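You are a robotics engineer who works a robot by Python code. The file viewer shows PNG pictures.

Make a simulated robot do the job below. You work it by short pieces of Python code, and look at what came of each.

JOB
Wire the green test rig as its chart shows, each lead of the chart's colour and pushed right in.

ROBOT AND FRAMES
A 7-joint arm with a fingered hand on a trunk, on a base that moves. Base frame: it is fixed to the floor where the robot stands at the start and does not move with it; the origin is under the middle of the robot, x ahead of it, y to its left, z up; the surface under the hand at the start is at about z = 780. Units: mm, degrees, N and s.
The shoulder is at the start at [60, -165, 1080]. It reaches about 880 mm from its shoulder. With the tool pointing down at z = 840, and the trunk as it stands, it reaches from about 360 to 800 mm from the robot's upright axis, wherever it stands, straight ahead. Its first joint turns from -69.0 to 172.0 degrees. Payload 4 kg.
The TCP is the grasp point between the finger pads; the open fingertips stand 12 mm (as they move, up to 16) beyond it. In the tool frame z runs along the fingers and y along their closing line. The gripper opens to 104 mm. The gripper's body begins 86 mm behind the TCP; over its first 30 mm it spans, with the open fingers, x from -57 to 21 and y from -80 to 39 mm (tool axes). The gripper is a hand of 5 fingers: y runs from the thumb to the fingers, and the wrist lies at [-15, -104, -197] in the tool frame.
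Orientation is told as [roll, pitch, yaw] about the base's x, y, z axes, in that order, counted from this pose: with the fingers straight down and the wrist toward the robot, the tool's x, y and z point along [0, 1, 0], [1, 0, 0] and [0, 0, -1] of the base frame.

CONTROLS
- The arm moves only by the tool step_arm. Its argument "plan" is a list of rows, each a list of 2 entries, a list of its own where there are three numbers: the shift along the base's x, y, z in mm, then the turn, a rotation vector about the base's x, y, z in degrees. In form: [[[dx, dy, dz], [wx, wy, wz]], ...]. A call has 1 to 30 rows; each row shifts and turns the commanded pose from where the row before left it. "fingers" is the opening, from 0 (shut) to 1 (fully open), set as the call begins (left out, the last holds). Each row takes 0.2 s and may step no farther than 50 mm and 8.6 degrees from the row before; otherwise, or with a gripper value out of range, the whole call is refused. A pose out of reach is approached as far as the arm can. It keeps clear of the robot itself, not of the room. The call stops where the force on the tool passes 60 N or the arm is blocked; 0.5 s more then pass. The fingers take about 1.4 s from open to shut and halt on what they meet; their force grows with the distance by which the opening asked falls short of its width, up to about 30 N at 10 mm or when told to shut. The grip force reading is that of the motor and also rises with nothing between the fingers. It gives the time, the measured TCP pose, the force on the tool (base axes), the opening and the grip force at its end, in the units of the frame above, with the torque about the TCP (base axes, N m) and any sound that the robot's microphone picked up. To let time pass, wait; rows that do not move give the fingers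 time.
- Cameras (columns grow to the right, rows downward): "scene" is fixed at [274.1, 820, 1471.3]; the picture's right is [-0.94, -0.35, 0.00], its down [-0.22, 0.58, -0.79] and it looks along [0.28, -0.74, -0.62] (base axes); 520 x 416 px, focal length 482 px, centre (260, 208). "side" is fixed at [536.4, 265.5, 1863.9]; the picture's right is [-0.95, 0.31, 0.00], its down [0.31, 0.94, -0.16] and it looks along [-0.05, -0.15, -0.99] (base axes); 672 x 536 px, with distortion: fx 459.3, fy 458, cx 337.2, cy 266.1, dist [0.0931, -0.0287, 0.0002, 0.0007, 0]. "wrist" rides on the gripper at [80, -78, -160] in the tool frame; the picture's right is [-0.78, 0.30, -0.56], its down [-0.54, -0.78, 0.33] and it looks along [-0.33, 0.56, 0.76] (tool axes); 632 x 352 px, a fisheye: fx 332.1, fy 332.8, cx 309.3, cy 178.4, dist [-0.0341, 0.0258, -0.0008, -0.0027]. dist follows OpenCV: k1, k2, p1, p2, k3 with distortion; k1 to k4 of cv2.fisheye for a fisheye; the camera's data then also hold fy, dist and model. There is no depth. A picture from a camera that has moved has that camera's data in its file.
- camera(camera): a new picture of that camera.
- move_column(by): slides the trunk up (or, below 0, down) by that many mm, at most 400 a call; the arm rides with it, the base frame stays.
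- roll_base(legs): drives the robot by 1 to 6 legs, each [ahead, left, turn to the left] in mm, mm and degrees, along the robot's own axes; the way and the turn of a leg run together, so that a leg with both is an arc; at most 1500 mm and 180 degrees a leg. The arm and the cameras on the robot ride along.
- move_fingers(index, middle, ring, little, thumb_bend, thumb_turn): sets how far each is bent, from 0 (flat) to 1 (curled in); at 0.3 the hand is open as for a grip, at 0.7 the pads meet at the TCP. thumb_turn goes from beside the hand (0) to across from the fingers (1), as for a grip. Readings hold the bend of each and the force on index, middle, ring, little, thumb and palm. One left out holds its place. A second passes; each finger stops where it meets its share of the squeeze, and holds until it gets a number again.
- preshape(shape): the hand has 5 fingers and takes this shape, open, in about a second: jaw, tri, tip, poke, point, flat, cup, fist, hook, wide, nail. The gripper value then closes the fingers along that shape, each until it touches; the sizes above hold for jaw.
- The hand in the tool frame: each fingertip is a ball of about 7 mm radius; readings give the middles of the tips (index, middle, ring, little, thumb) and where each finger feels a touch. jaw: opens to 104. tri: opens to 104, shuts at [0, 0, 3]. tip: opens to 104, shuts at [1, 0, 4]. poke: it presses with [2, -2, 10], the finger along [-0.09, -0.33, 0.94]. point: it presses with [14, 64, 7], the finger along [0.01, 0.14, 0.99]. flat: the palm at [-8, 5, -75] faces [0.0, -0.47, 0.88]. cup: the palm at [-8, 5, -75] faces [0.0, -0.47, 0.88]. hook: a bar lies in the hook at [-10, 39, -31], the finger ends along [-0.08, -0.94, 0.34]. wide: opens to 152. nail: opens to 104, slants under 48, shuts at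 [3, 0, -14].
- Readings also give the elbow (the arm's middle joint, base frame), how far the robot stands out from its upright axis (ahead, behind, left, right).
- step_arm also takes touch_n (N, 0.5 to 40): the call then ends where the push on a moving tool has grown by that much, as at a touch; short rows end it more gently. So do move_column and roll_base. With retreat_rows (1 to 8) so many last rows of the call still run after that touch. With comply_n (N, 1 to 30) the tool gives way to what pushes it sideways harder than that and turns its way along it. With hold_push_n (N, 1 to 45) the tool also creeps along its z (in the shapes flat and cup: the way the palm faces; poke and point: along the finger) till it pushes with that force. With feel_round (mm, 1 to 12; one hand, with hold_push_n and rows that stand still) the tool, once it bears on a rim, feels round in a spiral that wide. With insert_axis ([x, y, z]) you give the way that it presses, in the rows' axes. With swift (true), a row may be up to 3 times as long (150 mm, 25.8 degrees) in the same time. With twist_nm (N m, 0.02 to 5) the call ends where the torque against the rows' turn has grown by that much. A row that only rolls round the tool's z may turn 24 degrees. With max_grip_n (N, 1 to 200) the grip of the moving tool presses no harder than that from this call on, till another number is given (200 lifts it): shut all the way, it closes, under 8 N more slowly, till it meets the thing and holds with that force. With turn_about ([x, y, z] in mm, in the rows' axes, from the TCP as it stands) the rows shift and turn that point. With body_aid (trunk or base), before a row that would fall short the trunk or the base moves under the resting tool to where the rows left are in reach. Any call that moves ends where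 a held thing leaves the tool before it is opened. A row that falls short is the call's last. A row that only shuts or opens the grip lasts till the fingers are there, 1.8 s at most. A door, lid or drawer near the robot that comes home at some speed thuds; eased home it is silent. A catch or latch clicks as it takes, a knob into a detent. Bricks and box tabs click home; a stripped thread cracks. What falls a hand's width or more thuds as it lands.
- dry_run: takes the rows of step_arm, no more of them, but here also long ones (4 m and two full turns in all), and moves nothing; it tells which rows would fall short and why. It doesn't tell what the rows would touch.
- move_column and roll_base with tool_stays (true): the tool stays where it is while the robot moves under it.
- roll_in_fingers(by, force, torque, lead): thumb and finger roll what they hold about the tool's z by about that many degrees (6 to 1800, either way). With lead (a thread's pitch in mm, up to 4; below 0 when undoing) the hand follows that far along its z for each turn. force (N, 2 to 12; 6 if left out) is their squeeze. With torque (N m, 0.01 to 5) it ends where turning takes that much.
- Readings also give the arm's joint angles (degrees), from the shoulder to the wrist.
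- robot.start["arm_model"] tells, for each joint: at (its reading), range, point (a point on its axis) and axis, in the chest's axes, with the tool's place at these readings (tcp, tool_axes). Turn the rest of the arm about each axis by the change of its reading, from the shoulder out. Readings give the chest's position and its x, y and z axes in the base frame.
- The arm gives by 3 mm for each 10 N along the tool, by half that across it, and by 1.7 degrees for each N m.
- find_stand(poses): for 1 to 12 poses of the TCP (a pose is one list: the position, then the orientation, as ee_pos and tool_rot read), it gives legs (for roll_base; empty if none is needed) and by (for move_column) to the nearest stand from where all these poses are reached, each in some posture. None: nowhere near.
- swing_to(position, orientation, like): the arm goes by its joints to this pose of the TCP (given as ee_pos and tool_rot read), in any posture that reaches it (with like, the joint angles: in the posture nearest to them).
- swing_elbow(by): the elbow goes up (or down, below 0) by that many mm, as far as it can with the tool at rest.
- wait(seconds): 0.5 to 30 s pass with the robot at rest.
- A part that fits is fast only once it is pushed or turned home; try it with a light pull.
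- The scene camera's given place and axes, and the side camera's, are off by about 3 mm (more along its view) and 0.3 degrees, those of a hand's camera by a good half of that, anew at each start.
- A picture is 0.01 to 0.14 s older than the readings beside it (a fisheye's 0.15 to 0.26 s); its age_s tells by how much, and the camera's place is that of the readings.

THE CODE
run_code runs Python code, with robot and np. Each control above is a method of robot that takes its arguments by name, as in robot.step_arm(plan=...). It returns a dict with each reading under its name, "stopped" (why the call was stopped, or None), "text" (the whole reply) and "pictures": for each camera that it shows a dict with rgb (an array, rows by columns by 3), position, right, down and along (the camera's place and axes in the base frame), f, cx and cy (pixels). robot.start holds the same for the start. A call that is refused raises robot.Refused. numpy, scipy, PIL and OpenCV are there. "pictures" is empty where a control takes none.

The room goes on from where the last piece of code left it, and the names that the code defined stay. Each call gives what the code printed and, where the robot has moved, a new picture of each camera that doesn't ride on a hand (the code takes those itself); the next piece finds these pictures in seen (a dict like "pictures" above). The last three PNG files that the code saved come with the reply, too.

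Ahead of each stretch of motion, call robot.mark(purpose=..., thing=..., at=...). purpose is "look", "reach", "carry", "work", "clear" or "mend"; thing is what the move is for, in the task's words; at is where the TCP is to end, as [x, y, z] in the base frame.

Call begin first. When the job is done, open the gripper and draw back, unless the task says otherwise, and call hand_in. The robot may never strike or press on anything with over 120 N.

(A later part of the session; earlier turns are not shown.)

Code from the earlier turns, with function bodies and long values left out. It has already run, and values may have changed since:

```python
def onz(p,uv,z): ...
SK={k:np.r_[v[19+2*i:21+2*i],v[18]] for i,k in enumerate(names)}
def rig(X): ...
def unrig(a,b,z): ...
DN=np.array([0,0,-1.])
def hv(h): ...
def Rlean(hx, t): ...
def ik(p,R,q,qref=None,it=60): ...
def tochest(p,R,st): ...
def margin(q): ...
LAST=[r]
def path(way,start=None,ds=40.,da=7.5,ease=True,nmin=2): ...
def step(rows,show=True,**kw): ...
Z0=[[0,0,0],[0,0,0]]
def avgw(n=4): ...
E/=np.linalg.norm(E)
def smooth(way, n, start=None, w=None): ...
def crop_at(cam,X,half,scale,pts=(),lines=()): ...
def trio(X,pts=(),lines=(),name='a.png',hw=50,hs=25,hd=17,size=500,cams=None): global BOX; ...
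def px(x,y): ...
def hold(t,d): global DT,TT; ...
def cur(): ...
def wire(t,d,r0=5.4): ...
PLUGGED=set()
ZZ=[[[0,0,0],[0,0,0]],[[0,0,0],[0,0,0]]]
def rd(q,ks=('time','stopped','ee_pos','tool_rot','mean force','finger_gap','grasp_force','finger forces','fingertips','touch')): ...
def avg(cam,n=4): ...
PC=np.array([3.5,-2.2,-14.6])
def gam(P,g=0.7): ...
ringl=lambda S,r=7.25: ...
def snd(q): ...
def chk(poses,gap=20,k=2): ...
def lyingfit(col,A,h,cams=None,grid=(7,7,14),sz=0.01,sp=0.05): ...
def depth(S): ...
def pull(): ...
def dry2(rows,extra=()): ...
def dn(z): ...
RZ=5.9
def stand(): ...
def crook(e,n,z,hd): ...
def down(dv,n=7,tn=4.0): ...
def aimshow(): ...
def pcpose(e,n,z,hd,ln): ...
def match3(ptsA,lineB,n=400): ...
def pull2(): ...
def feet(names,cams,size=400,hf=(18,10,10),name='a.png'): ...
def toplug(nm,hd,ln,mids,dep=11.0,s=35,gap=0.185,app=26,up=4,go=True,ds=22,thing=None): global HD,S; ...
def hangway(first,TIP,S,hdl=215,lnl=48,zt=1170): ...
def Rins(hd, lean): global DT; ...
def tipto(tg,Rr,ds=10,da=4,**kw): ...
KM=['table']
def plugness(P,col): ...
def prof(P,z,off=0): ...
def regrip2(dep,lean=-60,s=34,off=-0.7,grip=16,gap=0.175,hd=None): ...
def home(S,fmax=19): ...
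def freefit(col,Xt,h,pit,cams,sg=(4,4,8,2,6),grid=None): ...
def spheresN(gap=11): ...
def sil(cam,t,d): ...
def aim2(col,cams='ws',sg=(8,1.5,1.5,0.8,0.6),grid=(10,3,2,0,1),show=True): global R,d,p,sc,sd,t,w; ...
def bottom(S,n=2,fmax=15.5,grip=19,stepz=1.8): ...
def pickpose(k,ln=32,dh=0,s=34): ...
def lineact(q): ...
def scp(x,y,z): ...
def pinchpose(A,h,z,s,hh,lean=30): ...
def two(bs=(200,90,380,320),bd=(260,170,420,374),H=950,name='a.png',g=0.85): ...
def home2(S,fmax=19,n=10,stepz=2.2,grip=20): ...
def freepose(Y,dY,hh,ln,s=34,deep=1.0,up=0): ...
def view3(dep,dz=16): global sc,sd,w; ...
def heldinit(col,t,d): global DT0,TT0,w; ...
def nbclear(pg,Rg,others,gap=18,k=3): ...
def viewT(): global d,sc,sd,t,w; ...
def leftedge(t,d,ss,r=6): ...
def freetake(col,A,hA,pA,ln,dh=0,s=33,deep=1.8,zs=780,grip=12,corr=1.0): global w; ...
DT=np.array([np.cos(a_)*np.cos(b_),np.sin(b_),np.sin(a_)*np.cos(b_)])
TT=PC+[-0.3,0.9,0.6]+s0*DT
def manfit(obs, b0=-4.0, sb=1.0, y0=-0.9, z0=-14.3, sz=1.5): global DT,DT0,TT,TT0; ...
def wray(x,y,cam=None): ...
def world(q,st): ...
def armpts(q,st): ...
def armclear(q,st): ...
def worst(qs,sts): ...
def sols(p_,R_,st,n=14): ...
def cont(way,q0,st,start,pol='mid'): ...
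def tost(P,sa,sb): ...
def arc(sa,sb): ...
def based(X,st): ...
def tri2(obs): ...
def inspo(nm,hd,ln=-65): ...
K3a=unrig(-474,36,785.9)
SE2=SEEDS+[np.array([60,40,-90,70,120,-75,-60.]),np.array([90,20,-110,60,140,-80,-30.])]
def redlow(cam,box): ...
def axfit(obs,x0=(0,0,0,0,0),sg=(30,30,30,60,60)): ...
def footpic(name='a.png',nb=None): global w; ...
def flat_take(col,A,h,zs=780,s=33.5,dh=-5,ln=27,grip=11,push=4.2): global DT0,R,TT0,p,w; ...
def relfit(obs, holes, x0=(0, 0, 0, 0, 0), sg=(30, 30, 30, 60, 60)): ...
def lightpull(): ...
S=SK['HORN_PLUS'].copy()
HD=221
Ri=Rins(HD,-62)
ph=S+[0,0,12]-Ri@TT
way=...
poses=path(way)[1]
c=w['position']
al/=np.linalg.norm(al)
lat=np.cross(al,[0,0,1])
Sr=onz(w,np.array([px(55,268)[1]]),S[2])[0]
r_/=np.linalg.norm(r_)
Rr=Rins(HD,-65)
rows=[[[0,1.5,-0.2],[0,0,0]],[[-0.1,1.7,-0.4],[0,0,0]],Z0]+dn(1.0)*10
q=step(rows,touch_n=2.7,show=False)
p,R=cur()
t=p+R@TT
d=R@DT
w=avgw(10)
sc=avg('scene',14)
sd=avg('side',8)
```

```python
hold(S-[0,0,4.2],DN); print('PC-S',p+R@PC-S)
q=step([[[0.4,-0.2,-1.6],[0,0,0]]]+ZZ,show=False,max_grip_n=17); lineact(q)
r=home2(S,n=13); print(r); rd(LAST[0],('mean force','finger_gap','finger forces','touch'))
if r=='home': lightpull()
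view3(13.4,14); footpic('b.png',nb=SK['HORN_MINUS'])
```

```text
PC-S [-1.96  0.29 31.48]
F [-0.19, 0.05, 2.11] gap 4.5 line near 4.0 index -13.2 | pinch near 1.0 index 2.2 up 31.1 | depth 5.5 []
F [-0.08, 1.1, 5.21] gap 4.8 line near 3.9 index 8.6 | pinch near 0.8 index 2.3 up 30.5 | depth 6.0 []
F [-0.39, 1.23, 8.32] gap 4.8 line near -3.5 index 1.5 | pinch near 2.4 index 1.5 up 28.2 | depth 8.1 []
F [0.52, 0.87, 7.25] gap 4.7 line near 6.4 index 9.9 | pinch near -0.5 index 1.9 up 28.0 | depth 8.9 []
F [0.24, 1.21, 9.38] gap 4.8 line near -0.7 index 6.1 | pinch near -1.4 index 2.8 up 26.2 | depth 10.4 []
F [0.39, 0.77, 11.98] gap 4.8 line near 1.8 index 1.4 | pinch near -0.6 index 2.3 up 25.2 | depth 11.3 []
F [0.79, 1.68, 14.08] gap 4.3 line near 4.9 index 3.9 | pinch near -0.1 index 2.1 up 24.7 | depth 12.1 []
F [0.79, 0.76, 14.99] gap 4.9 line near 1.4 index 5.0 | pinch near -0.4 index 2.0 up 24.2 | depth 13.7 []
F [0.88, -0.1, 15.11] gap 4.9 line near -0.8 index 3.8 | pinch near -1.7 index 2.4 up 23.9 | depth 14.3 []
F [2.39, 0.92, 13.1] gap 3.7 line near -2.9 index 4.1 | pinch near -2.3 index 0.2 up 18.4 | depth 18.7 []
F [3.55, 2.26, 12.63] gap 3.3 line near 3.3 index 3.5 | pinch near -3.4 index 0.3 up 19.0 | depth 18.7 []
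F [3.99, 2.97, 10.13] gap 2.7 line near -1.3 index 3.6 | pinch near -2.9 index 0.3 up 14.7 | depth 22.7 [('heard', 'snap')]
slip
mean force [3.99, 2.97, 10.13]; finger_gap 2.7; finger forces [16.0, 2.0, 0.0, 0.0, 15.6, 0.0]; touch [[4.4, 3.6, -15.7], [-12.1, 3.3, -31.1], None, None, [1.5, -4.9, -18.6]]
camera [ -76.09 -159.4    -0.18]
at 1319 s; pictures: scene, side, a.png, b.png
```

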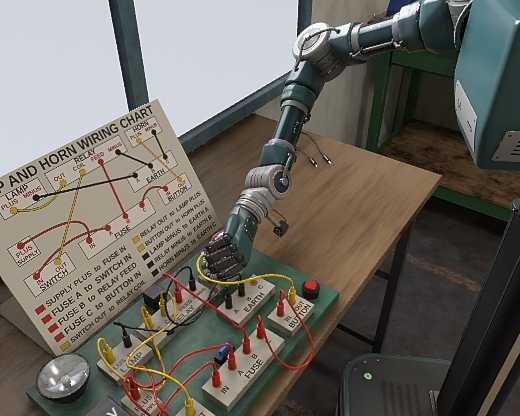

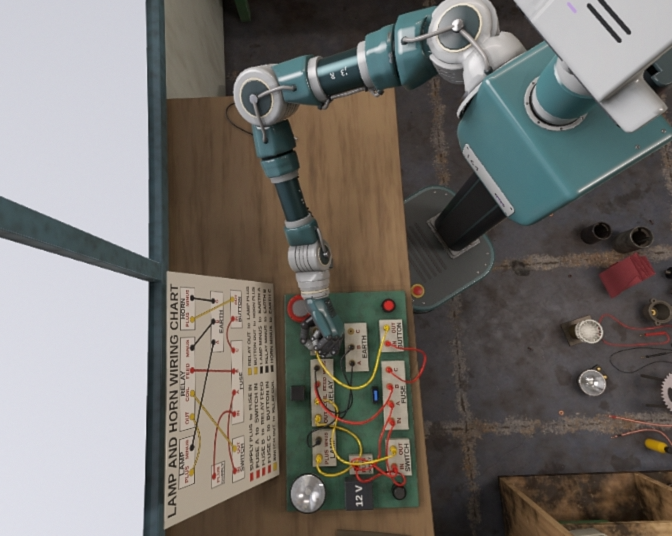

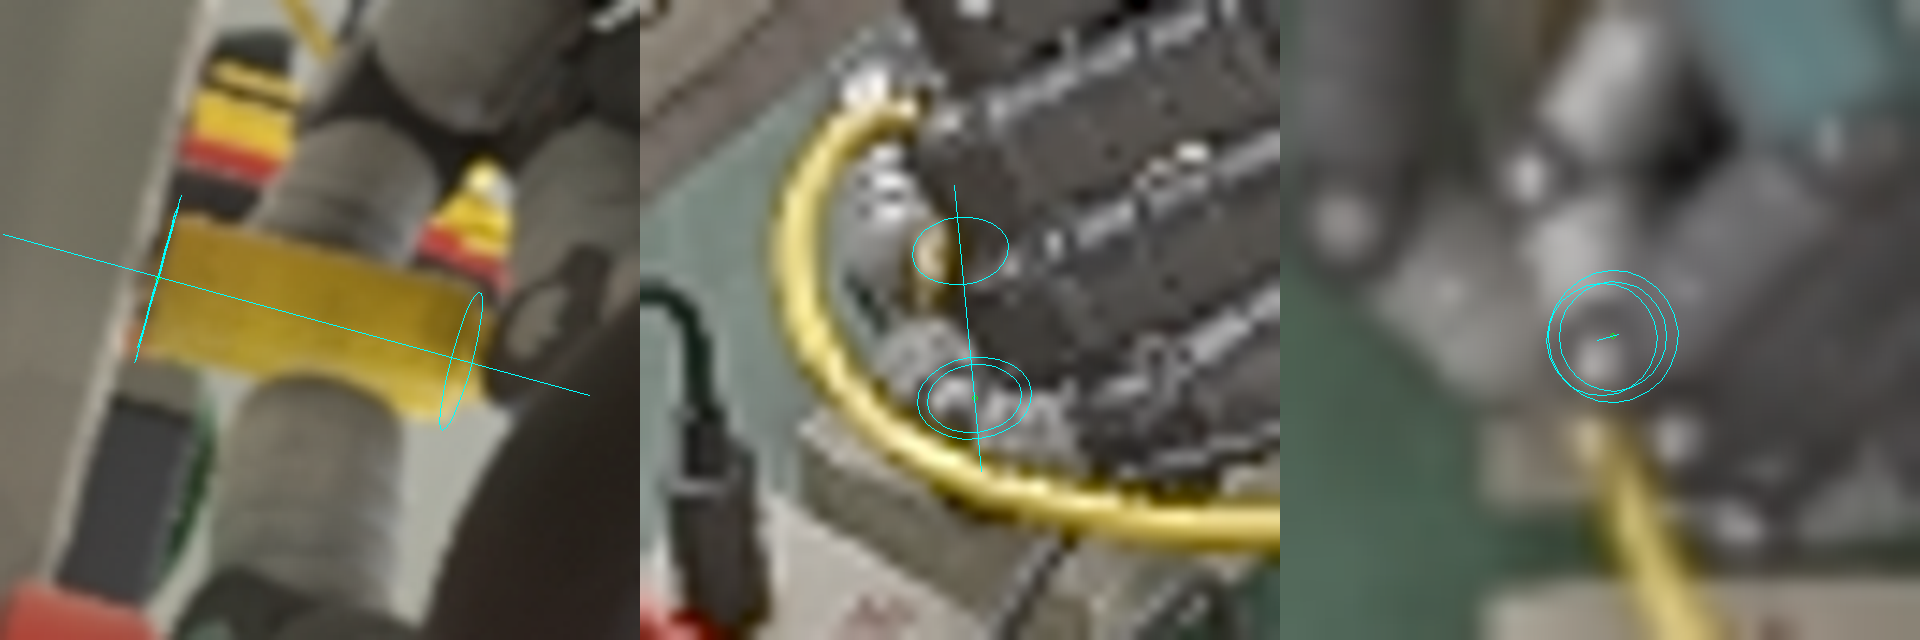

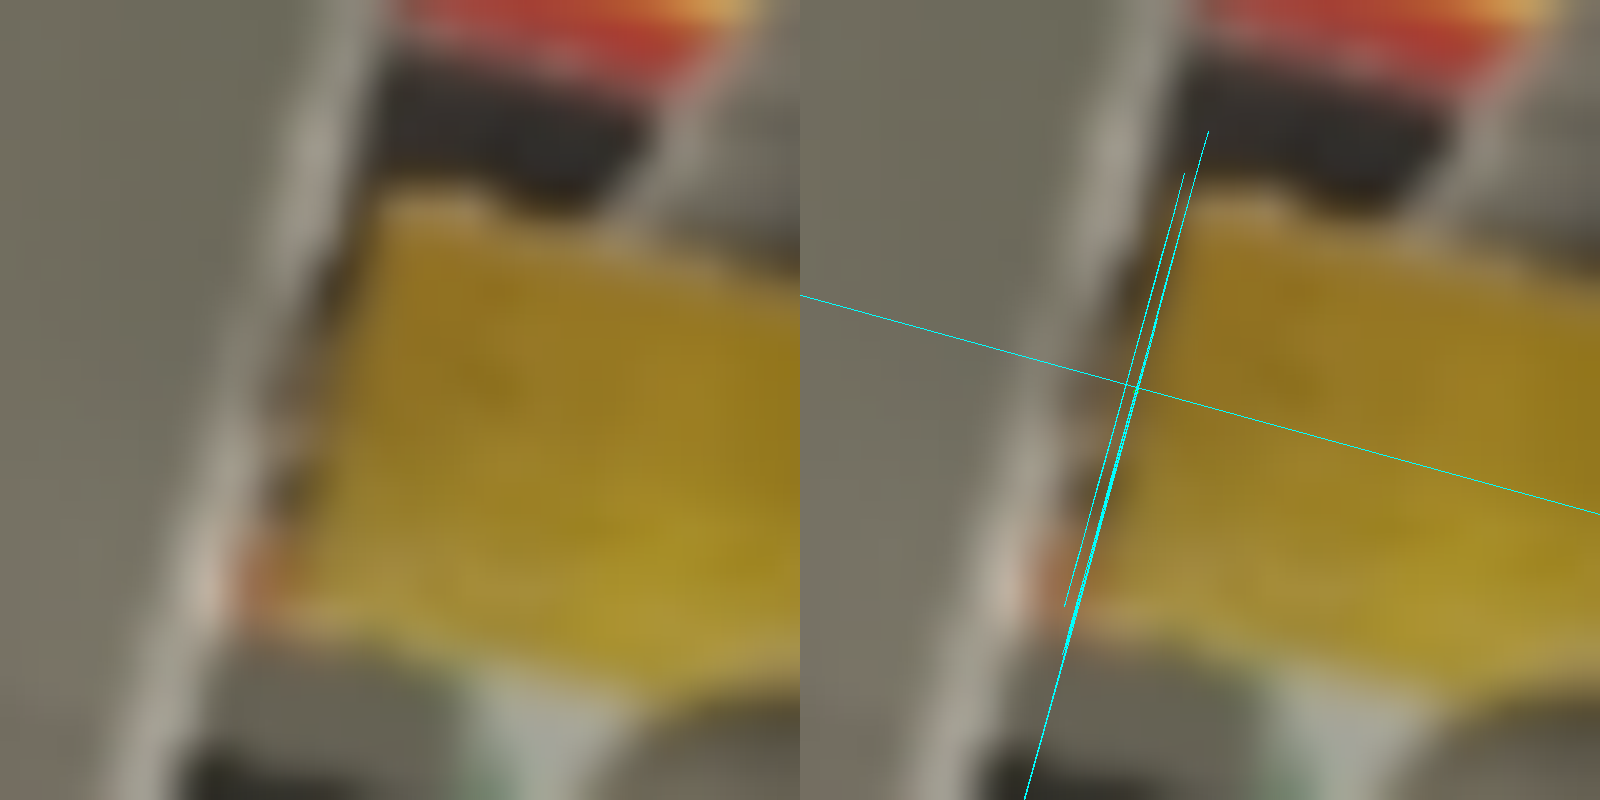

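```python
robot.mark(purpose='mend',thing='yellow plug in HORN PLUS',at=(cur()[0]+[-3,-2,5]).tolist())
q=regrip2(12.2,lean=-62,s=33.5,off=0.6,grip=17)
if q['finger_gap']>4.3:
    robot.mark(purpose='work',thing='yellow plug into HORN PLUS',at=(cur()[0]-[0,0,2]).tolist())
    for i in range(7):
        f=np.array(LAST[0]['mean force']); c=np.clip(np.sign(f[:2])*np.maximum(np.abs(f[:2])-0.8,0)*0.2,-0.4,0.4)
        q=step([[[c[0],c[1],-2.6 if f[2]<9 else -1.7],[0,0,0]]]+ZZ,show=False,max_grip_n=20); lineact(q)
        if q['mean force'][2]>15 or q['finger_gap']<3.6: break
rd(LAST[0],('mean force','finger_gap','finger forces','touch')); footpic('b.png',nb=SK['HORN_MINUS'])
```

```text
shift [-3.44  0.42  7.18]
wrist_force [-0.2, 0.3, -0.1]; finger forces [0.1, 0.0, 0.1, 0.0, 0.1, 0.0]; touch None
mean force [0.2, -0.11, 0.64]; finger_gap 4.4; grasp_force 17.0; finger forces [15.2, 0.0, 0.0, 0.1, 14.4, 0.1]; touch [[4.6, 3.9, -12.3], None, None, None, [1.4, -7.7, -14.7]]
F [1.12, 0.3, 4.01] gap 4.7 line near 4.3 index 17.1 | pinch near 0.3 index 1.9 up 20.5 | depth 13.0 []
F [-0.63, 0.09, 8.91] gap 4.9 line near 0.2 index 3.8 | pinch near -0.6 index 1.4 up 19.8 | depth 13.8 []
F [-1.37, -0.99, 11.96] gap 5.1 line near -4.3 index 6.3 | pinch near -0.7 index 1.1 up 18.5 | depth 15.2 []
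F [-0.98, -1.71, 13.87] gap 5.1 line near -3.3 index 9.6 | pinch near -0.5 index 2.1 up 18.8 | depth 15.3 []
F [-0.59, -1.51, 16.15] gap 5.4 line near -2.9 index 4.2 | pinch near -0.9 index 0.8 up 18.6 | depth 15.6 []
mean force [-0.59, -1.51, 16.15]; finger_gap 5.4; finger forces [20.6, 0.0, 0.0, 0.0, 22.7, 0.1]; touch [[3.6, 4.4, -11.8], None, None, None, [1.4, -8.0, -15.0]]
camera [ -75.17 -165.27   19.55]
at 1327 s; pictures: scene, side, b.png
```

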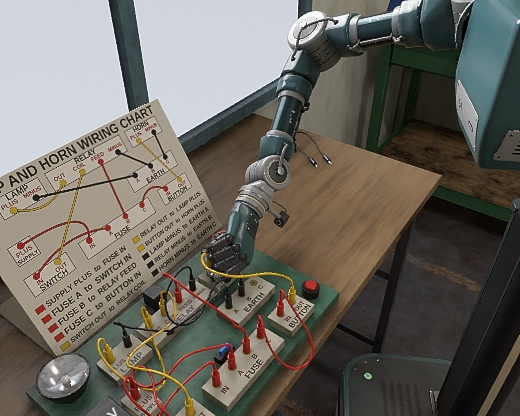

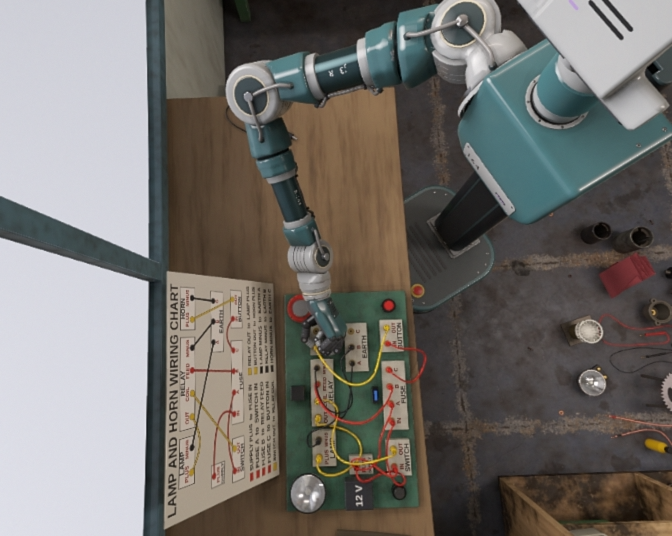

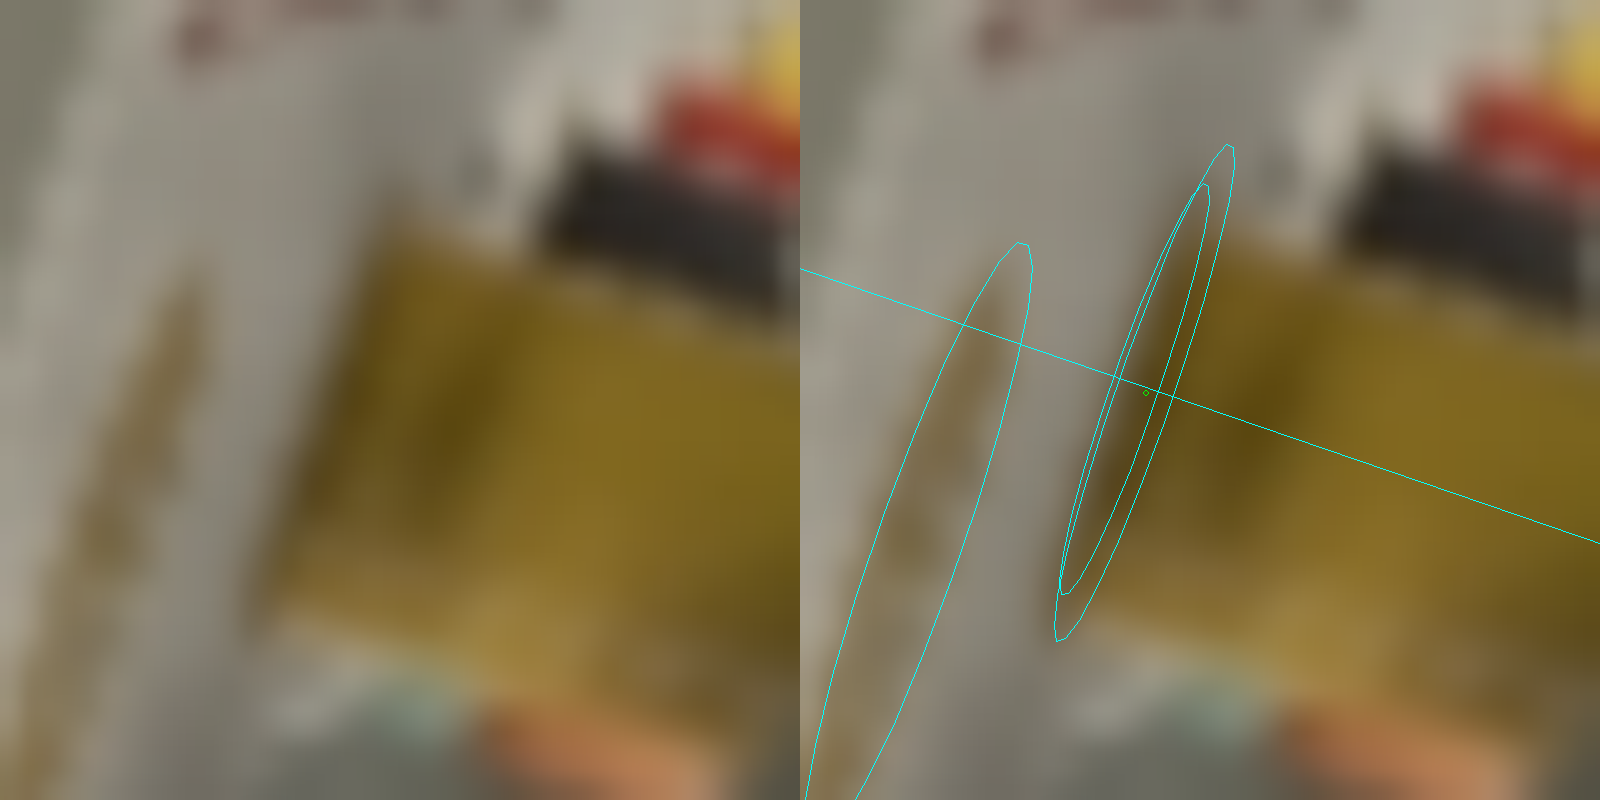

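```python
q=step([[[0,0,1.9],[0,0,0]]]*4+ZZ,show=False); print(q['mean force'])
for i in range(4):
    if q['mean force'][2]<-1.8: break
    q=step([[[0,0,min(2.5,(q['mean force'][2]+2.6)/2.1)],[0,0,0]]]+ZZ,show=False); print('pull',q['mean force'],snd(q))
PLUGGED.add('HORN_PLUS'); footpic('b.png',nb=SK['HORN_MINUS'])
im,box=crop_at(gam(w,0.8),SK['RELAY_MINUS']+[0,0,8],45,11,[],[]); im.save('a.png')
```

```text
[0.61, -0.84, 4.71]
pull [0.87, 0.23, 0.85] []
pull [1.74, -0.94, -0.78] []
pull [1.57, -1.76, -3.25] []
camera [ -74.81 -165.7    23.05]
at 1331 s; pictures: scene, side, b.png, a.png
```

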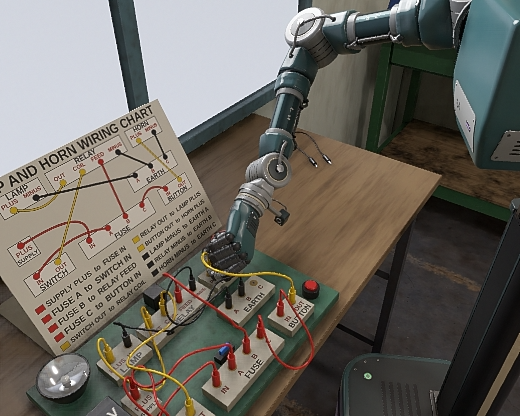

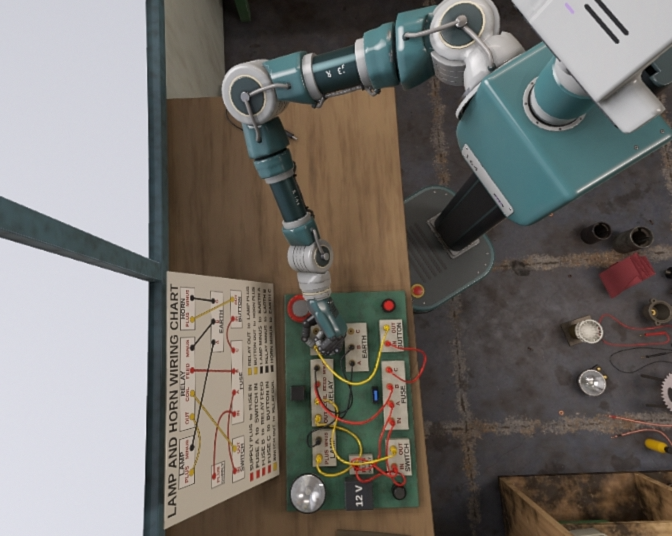

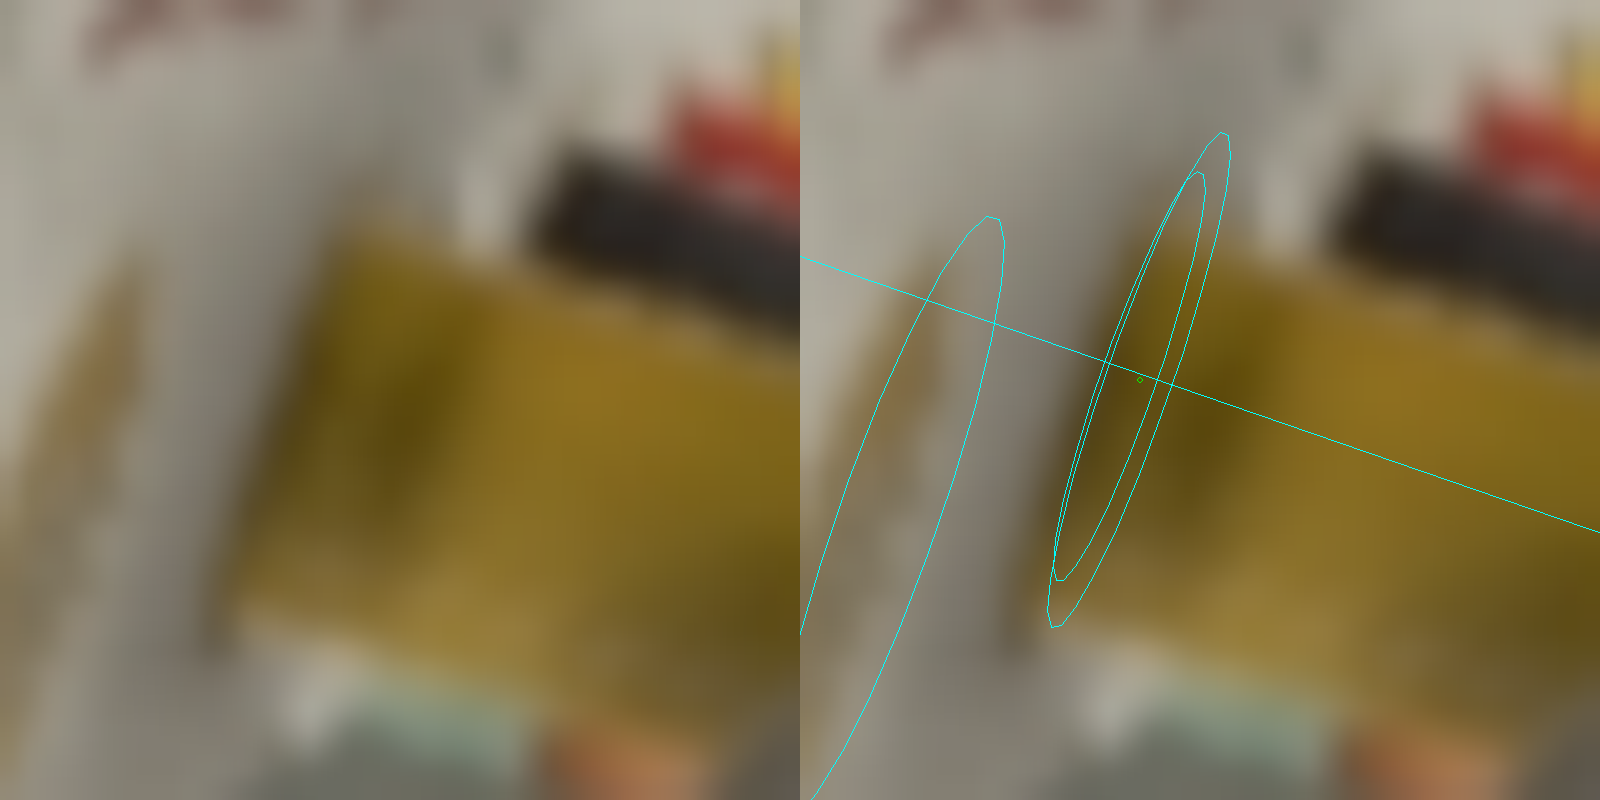

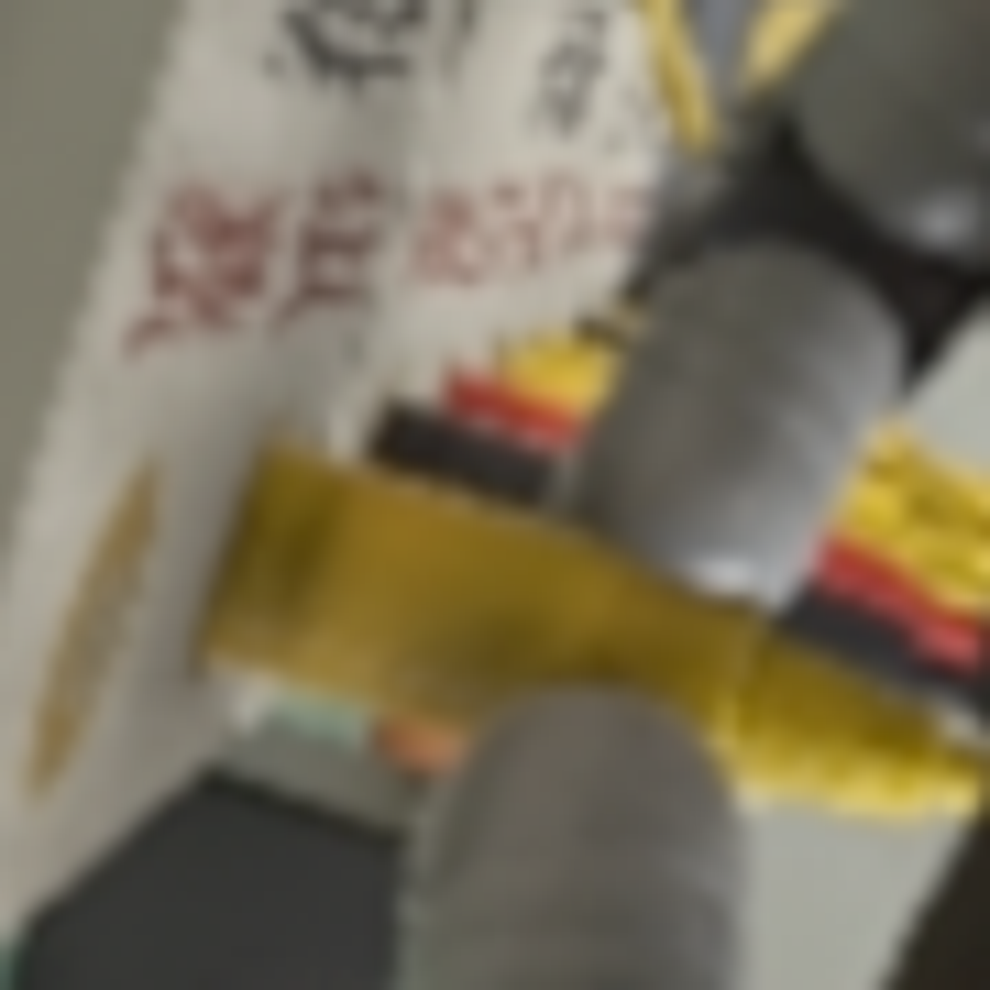

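```python
import inspect
from PIL import Image
a=avg('side',6); b=avg('scene',6)
Image.fromarray(np.clip(a['rgb'],0,255).astype(np.uint8)).resize((1344,1072),Image.LANCZOS).save('s1.png')
Image.fromarray(np.clip(b['rgb'],0,255).astype(np.uint8)).resize((1300,1040),Image.LANCZOS).save('s2.png')
```

```text
at 1331 s; pictures: s1.png, s2.png
```

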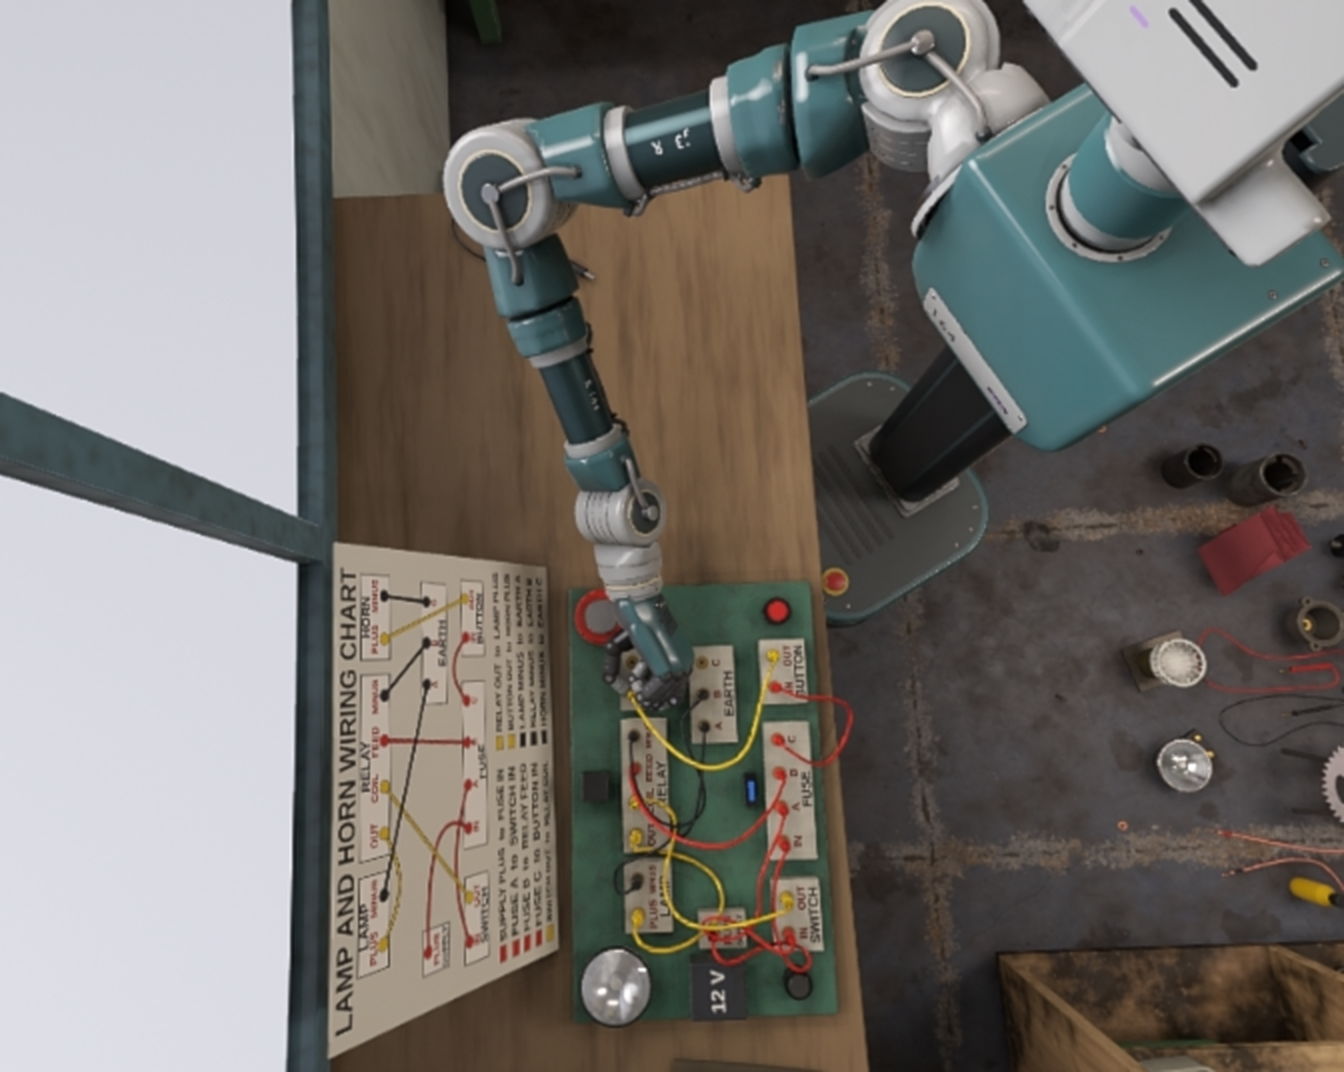

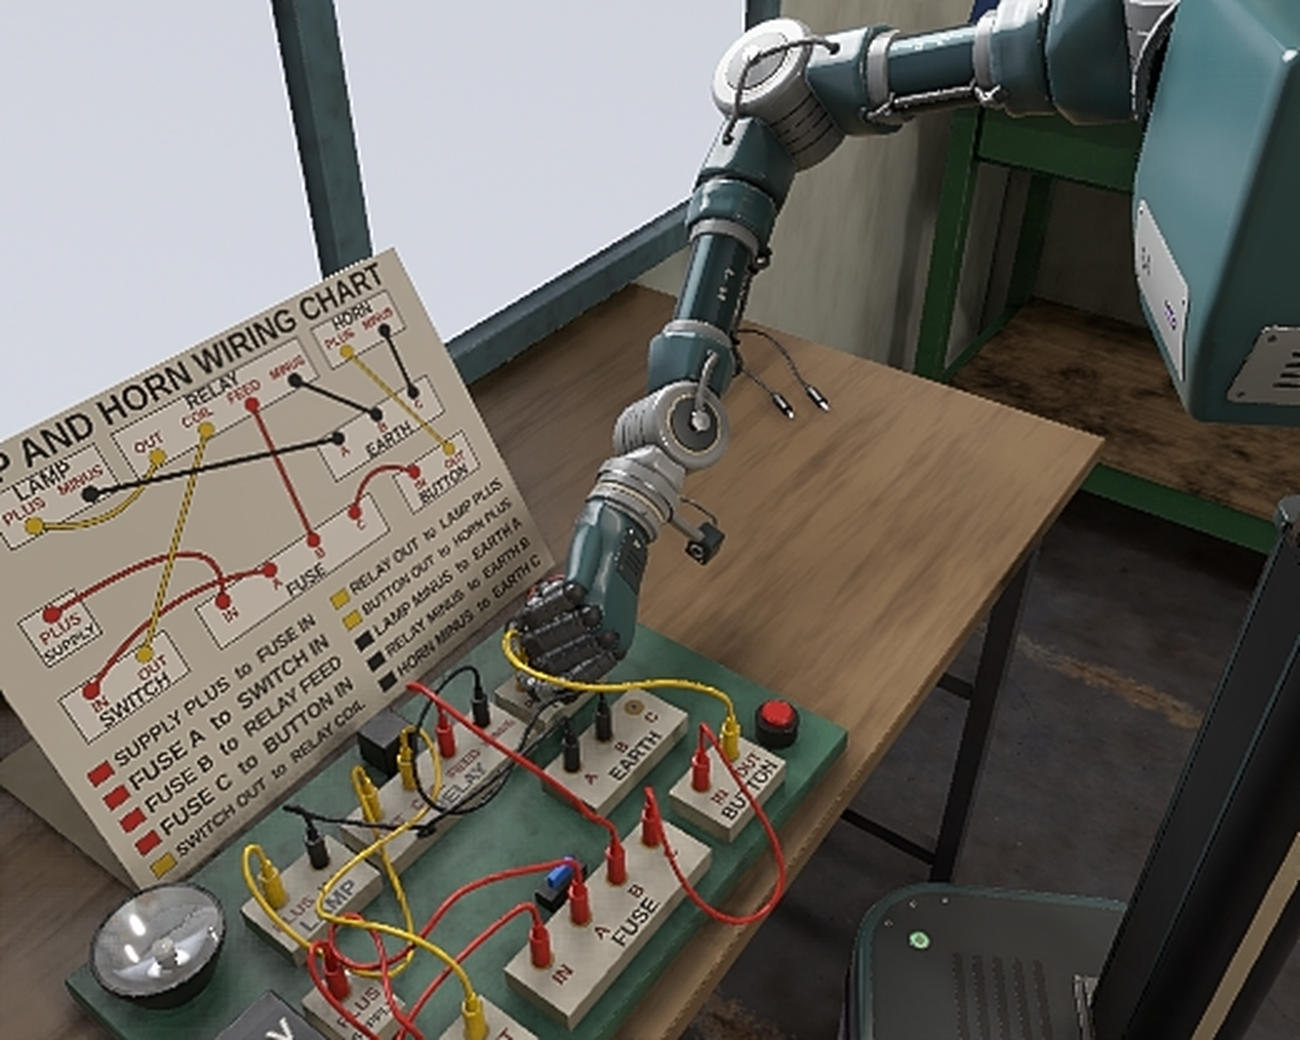

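```python
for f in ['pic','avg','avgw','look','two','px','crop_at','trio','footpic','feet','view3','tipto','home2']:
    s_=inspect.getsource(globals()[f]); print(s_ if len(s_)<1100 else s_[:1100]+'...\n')
print(rig(K3a),rig(K3b),K3a,K3b,KM,RZ)
```

```text
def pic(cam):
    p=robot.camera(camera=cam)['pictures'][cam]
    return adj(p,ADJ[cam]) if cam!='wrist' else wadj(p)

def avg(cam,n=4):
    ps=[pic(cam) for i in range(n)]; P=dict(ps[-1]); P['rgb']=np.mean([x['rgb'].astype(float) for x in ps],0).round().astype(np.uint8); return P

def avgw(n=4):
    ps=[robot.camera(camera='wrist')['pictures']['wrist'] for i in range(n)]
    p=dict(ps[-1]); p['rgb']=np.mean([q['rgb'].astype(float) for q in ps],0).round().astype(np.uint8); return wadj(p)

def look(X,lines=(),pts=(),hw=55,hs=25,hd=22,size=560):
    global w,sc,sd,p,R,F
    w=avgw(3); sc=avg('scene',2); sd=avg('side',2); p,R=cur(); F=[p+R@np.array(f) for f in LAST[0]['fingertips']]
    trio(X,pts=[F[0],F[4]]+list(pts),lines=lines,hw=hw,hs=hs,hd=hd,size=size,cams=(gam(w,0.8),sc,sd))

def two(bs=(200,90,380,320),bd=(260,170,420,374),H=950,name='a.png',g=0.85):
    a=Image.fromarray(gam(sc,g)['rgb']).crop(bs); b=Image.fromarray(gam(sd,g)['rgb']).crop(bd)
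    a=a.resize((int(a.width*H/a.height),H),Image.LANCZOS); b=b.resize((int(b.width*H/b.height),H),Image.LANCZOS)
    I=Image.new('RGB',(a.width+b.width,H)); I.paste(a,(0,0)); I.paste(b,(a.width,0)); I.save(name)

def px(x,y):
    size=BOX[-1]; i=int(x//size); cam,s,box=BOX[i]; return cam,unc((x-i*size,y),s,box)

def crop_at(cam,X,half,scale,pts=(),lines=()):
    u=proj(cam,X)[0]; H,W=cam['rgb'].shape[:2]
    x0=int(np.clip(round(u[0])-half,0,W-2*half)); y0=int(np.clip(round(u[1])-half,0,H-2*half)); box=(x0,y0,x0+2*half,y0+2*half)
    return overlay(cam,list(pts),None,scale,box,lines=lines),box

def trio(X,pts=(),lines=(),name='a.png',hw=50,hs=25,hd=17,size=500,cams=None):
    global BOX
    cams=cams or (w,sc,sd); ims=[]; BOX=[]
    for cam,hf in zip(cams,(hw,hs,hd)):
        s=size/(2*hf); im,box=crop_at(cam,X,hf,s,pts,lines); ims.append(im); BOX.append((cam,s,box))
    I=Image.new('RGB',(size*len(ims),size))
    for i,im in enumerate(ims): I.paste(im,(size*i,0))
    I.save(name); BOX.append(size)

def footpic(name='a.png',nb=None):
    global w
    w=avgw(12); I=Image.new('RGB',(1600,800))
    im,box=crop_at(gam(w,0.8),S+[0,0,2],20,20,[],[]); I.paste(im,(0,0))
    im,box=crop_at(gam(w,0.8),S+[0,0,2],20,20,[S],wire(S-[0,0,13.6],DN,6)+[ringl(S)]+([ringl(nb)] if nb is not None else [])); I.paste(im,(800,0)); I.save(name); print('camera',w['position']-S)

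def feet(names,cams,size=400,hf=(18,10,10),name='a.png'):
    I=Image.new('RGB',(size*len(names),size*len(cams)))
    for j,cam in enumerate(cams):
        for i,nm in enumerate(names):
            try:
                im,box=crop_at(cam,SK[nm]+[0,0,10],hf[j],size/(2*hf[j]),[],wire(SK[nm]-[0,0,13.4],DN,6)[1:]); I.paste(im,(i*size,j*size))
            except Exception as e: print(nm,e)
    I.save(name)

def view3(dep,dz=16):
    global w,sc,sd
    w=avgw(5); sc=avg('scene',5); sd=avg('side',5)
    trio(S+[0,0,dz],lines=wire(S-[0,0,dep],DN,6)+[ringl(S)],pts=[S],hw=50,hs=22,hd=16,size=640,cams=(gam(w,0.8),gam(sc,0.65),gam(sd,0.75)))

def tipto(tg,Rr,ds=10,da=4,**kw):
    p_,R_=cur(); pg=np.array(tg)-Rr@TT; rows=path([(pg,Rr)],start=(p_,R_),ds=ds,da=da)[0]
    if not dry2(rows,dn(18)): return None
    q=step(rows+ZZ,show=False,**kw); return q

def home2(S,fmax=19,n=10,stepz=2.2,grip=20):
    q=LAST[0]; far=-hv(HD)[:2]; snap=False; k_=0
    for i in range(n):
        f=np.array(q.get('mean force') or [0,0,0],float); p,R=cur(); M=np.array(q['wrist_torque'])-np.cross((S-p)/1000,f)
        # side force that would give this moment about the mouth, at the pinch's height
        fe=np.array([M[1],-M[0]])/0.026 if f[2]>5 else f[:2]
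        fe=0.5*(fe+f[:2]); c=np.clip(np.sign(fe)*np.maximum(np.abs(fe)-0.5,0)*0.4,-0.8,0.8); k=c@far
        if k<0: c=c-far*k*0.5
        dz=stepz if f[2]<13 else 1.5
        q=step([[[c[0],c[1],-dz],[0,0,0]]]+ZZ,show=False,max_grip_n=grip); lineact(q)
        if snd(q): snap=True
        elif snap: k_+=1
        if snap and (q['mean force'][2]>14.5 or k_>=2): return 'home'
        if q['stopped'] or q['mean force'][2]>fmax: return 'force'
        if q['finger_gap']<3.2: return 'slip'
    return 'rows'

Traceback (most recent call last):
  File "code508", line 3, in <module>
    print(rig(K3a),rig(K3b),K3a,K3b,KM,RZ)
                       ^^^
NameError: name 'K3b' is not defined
at 1331 s; pictures: none, as the robot has not moved
```

```python
KM[0]='table'
sc=avg('scene',12); sd=avg('side',8)
print(rig(K3a),K3a,RZ)
K3b=unrig(-439,57,K3a[2])
A1,h1=lyingfit('K',K3a,132,cams=[sc],grid=(5,5,10)); print(rig(A1),h1)
B1,hb=lyingfit('K',K3b,135,cams=[sc],grid=(7,7,20)); print(rig(B1),hb)
I=Image.new('RGB',(1500,750))
im,box=crop_at(gam(sc,0.8),0.5*(A1+B1)-40*hv(132),40,750/80,[],wire(A1,hv(h1),6)+wire(B1,hv(hb),6)); I.paste(im,(0,0))
im,box=crop_at(gam(sd,0.8),0.5*(A1+B1)-40*hv(132),40,750/80,[],wire(A1,hv(h1),6)+wire(B1,hv(hb),6)); I.paste(im,(750,0)); I.save('a.png')
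print(LAST[0]['joint angles'],LAST[0]['mean force'],LAST[0]['elbow'])
```

```text
[-474.    36.   785.9] [ 478.6  -233.38  785.9 ] 5.9
edges [26] rms 0.36 x [-1.68 -1.1   3.53  0.   -0.  ] sd [2.75 0.68 3.08 0.01 0.05] bias [0.14]
[-477.26   36.02  785.9 ] 135.5291185733179
edges [22] rms 0.28 x [ 3.92 -3.28  3.46 -0.    0.  ] sd [2.49 0.77 3.59 0.01 0.05] bias [0.17]
[-441.44   51.25  785.9 ] 138.45616593745586
[70.9, 30.7, -116.7, 98.8, -64.9, -14.3, 62.3] [1.57, -1.76, -3.25] [530.3, -180.6, 1119.5]
at 1331 s; pictures: a.png
```

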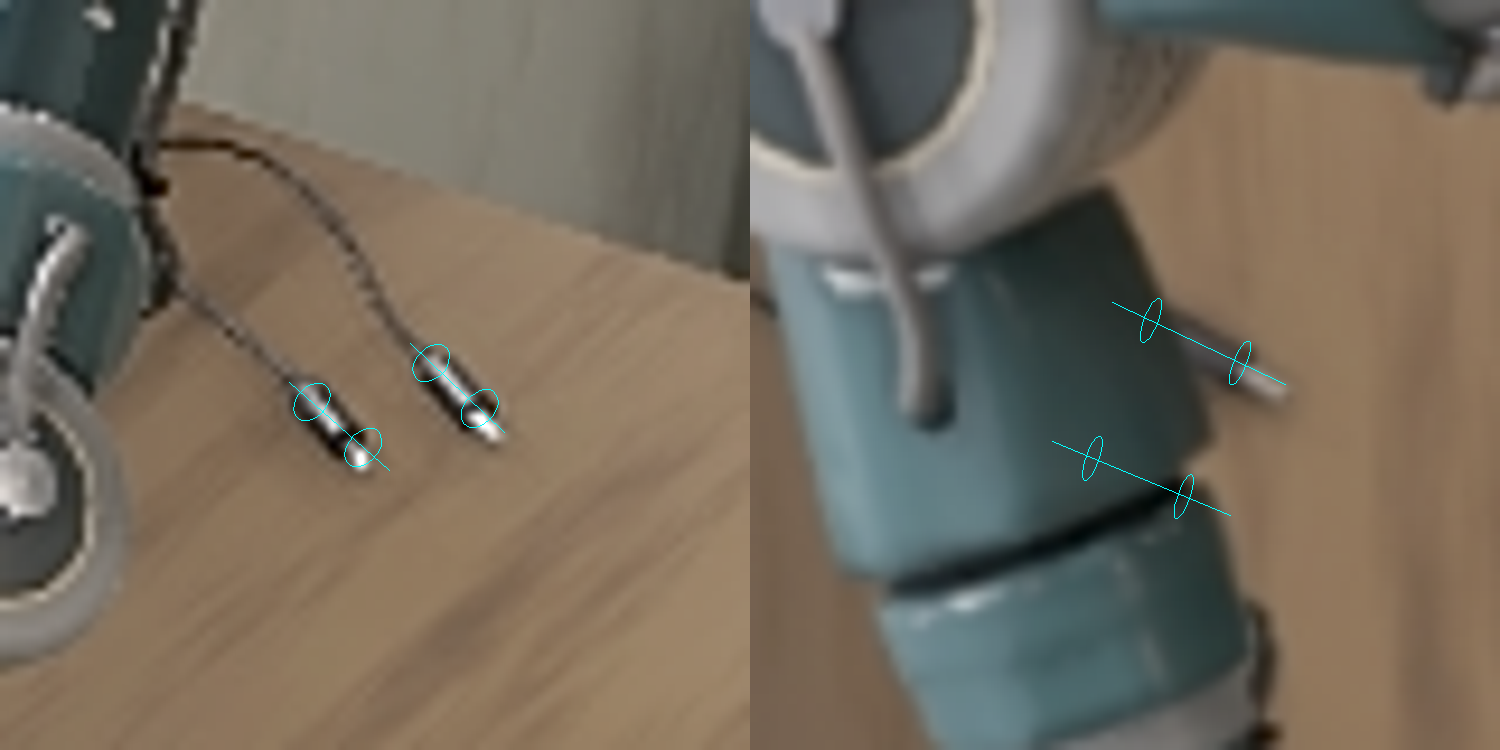

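```python
A=unrig(-475,36,785.9); h=132
pg,Rg=pinchpose(A,h,788.5,34,h-6,27)
print(nbclear(pg,Rg,[(unrig(-439,57,785.9),132)]))
p,R=cur(); near=-hv(HD)
w1=(p+9*near+[0,0,8],R); w2=(p+17*near+[0,0,24],R); w3=(p+30*near+[0,0,70],Rlean(218,-56))
way=[w1,w2,w3,pcpose(-90,-10,960,200,-30),pcpose(-290,20,950,160,5),(pg+[0,0,75],Rlean(130,24)),(pg+[0,0,17],Rg)]
rows,poses=path(way,ds=40,da=7.5)
print(len(rows)); chk(poses[:14],gap=18,k=5)
qs,em=cont(way,LAST[0]['joint angles'],stand(),(p,R)); print(em,qs[-1].round(0),min(margin(q) for q in qs))
print(worst(qs,[stand()]*len(qs)))
print(dry2(rows,dn(17)))
print(near,rig(p),rig(p+30*near))
```

```text
[(-2.1, 'iDIP'), (6.3, 'iPIP'), (9.1, 'mPIP')]
23
least clearance [((1.7, 'ttip', 'HORN_PLUS'), 0), ((4.0, 'ttip', 'HORN_PLUS'), 1), ((17.0, 'itip', 'RELAY_MINUS'), 2), ((45.8, 'itip', 'RELAY_MINUS'), 3), ((64.1, 'itip', 'HORN_PLUS'), 4), ((77.0, 'itip', 'HORN_PLUS'), 5)]
22.050087293863186 [  79.   94. -133.   93.  164.  -35.  -82.] 0.0
{'table': (-1, 'tip'), 'rig': (-50, 'hand'), 'shelf': (329, 'tip'), 'base': (507, 'tip'), 'col': (155, 'cam'), 'unit': (742, 'hand')}
DRY would fall short: row 24 (row 24: joint 3, 5 at its end (1 is at the shoulder); short by 7.0 mm and 0.0 degrees; another posture of the arm reaches the last pose; with body_aid the robot looks for a place from which the rows are in reach)
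fingertips at the last pose, as now bent (base frame): [[508.0, -254.0, 791.0], [519.0, -285.0, 826.0], [528.0, -300.0, 825.0], [534.0, -312.0, 823.0], [492.0, -
False
[ 0.75  0.66 -0.  ] [ 47.26   5.28 836.66] [ 72.51  21.49 836.66]
at 1331 s; pictures: scene, side
```

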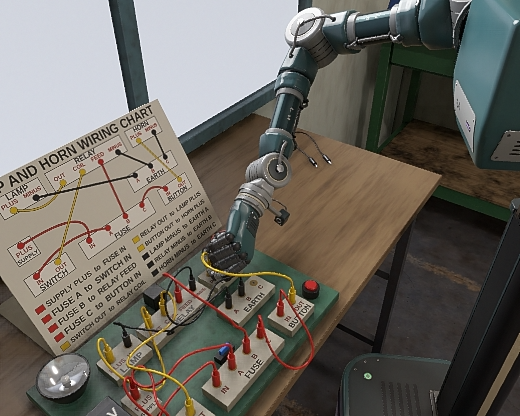

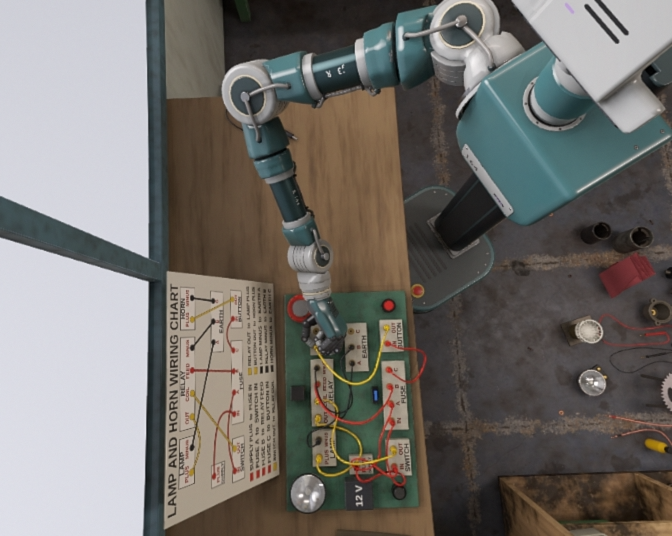

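```python
print(qs.round(0)[::3])
seen_=[]
for s_ in SE2:
    q_,er=ik(*tochest(pg,Rg,stand()),s_,it=40); print(q_.round(0),round(er,1),round(margin(q_),1))
print([j['range'] for j in robot.start['arm_model']['joints']] if 'joints' in robot.start['arm_model'] else robot.start['arm_model'].keys())
```

```text
[[  67.   32. -111.   97.  -68.  -10.   62.]
 [  85.   27. -121.  101.  -41.  -12.   55.]
 [  99.   26. -130.  110.  -16.  -15.   52.]
 [ 110.   33. -137.  123.    4.  -17.   45.]
 [ 117.   41. -143.  129.   23.  -15.   35.]
 [ 120.   51. -147.  132.   44.  -14.   21.]
 [ 114.   68. -138.  132.   76.  -25.   -9.]
 [  93.   82. -114.  131.   88.  -37.  -17.]
 [  81.   92. -103.  127.  101.  -39.  -26.]
 [  73.  102. -101.  119.  120.  -39.  -45.]
 [  72.  104. -108.  108.  137.  -40.  -60.]
 [  75.  101. -119.  100.  150.  -38.  -68.]]
[ 29.  91. -87.  90.  -2.  34.  89.] 0.0 53.6
[ 17.  91. -74.  90. 164. -35. -90.] 74.5 0.0
[-30.  91. -29.  90.   0.  34.  88.] 0.0 35.7
[  2.  91. -60.  90. 164. -35. -90.] 76.5 0.0
[ 27.  91. -84.  90. 164. -35. -90.] 73.3 0.0
[ 37.  91. -95.  90. 164. -35. -90.] 72.1 0.0
dict_keys(['at', 'range', 'point', 'axis', 'slides', 'tcp', 'tool_axes'])
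at 1331 s; pictures: none, as the robot has not moved
```

```python
print(robot.start['arm_model']['range'])
st=stand()
qa=cont([w1,w2,w3],LAST[0]['joint angles'],st,(p,R),pol='near')[0][-1]; print(qa.round(0))
qb,er=ik(*tochest(pg+[0,0,75],Rg,st),np.array([45,85,-100,95,-10,30,80.]),it=40,qref=np.array([45,85,-100,95,-10,30,80.])); print(qb.round(0),er)
for u in np.linspace(0,1,7):
    p_,R_,_=world(qa+(qb-qa)*u,st); x=R_[:,0]
    print(round(u,2),rig(p_).round(0),'hd %.0f'%(np.degrees(np.arctan2(x[1],x[0]))%360),'z',R_[:,2].round(2),'y',R_[:,1].round(2))
```

```text
[[-66.0, 170.0], [-23.0, 147.0], [-147.0, 147.0], [2.0, 144.0], [-164.0, 164.0], [-115.0, 115.0], [-172.0, 172.0]]
[  90.   25. -126.  101.  -43.  -14.   64.]
[ 42. 101. -91. 100. -15.  36. 104.] 1.4532899906936446e-13
0.0 [ 73.  21. 907.] hd 218 z [ 0.65  0.51 -0.56] y [-0.62  0.79 -0.  ]
0.17 [ -3.  57. 860.] hd 195 z [ 0.53  0.38 -0.76] y [-0.39  0.9   0.17]
0.33 [-93.  78. 822.] hd 181 z [ 0.33  0.29 -0.9 ] y [-0.11  0.96  0.27]
0.5 [-192.   86.  797.] hd 168 z [ 0.13  0.26 -0.96] y [0.19 0.94 0.28]
0.67 [-295.   85.  792.] hd 155 z [-0.05  0.27 -0.96] y [0.45 0.86 0.22]
0.83 [-397.   76.  809.] hd 141 z [-0.19  0.32 -0.93] y [0.66 0.74 0.12]
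1.0 [-490.   63.  849.] hd 126 z [-0.27  0.37 -0.89] y [0.81 0.59 0.  ]
at 1331 s; pictures: none, as the robot has not moved
```

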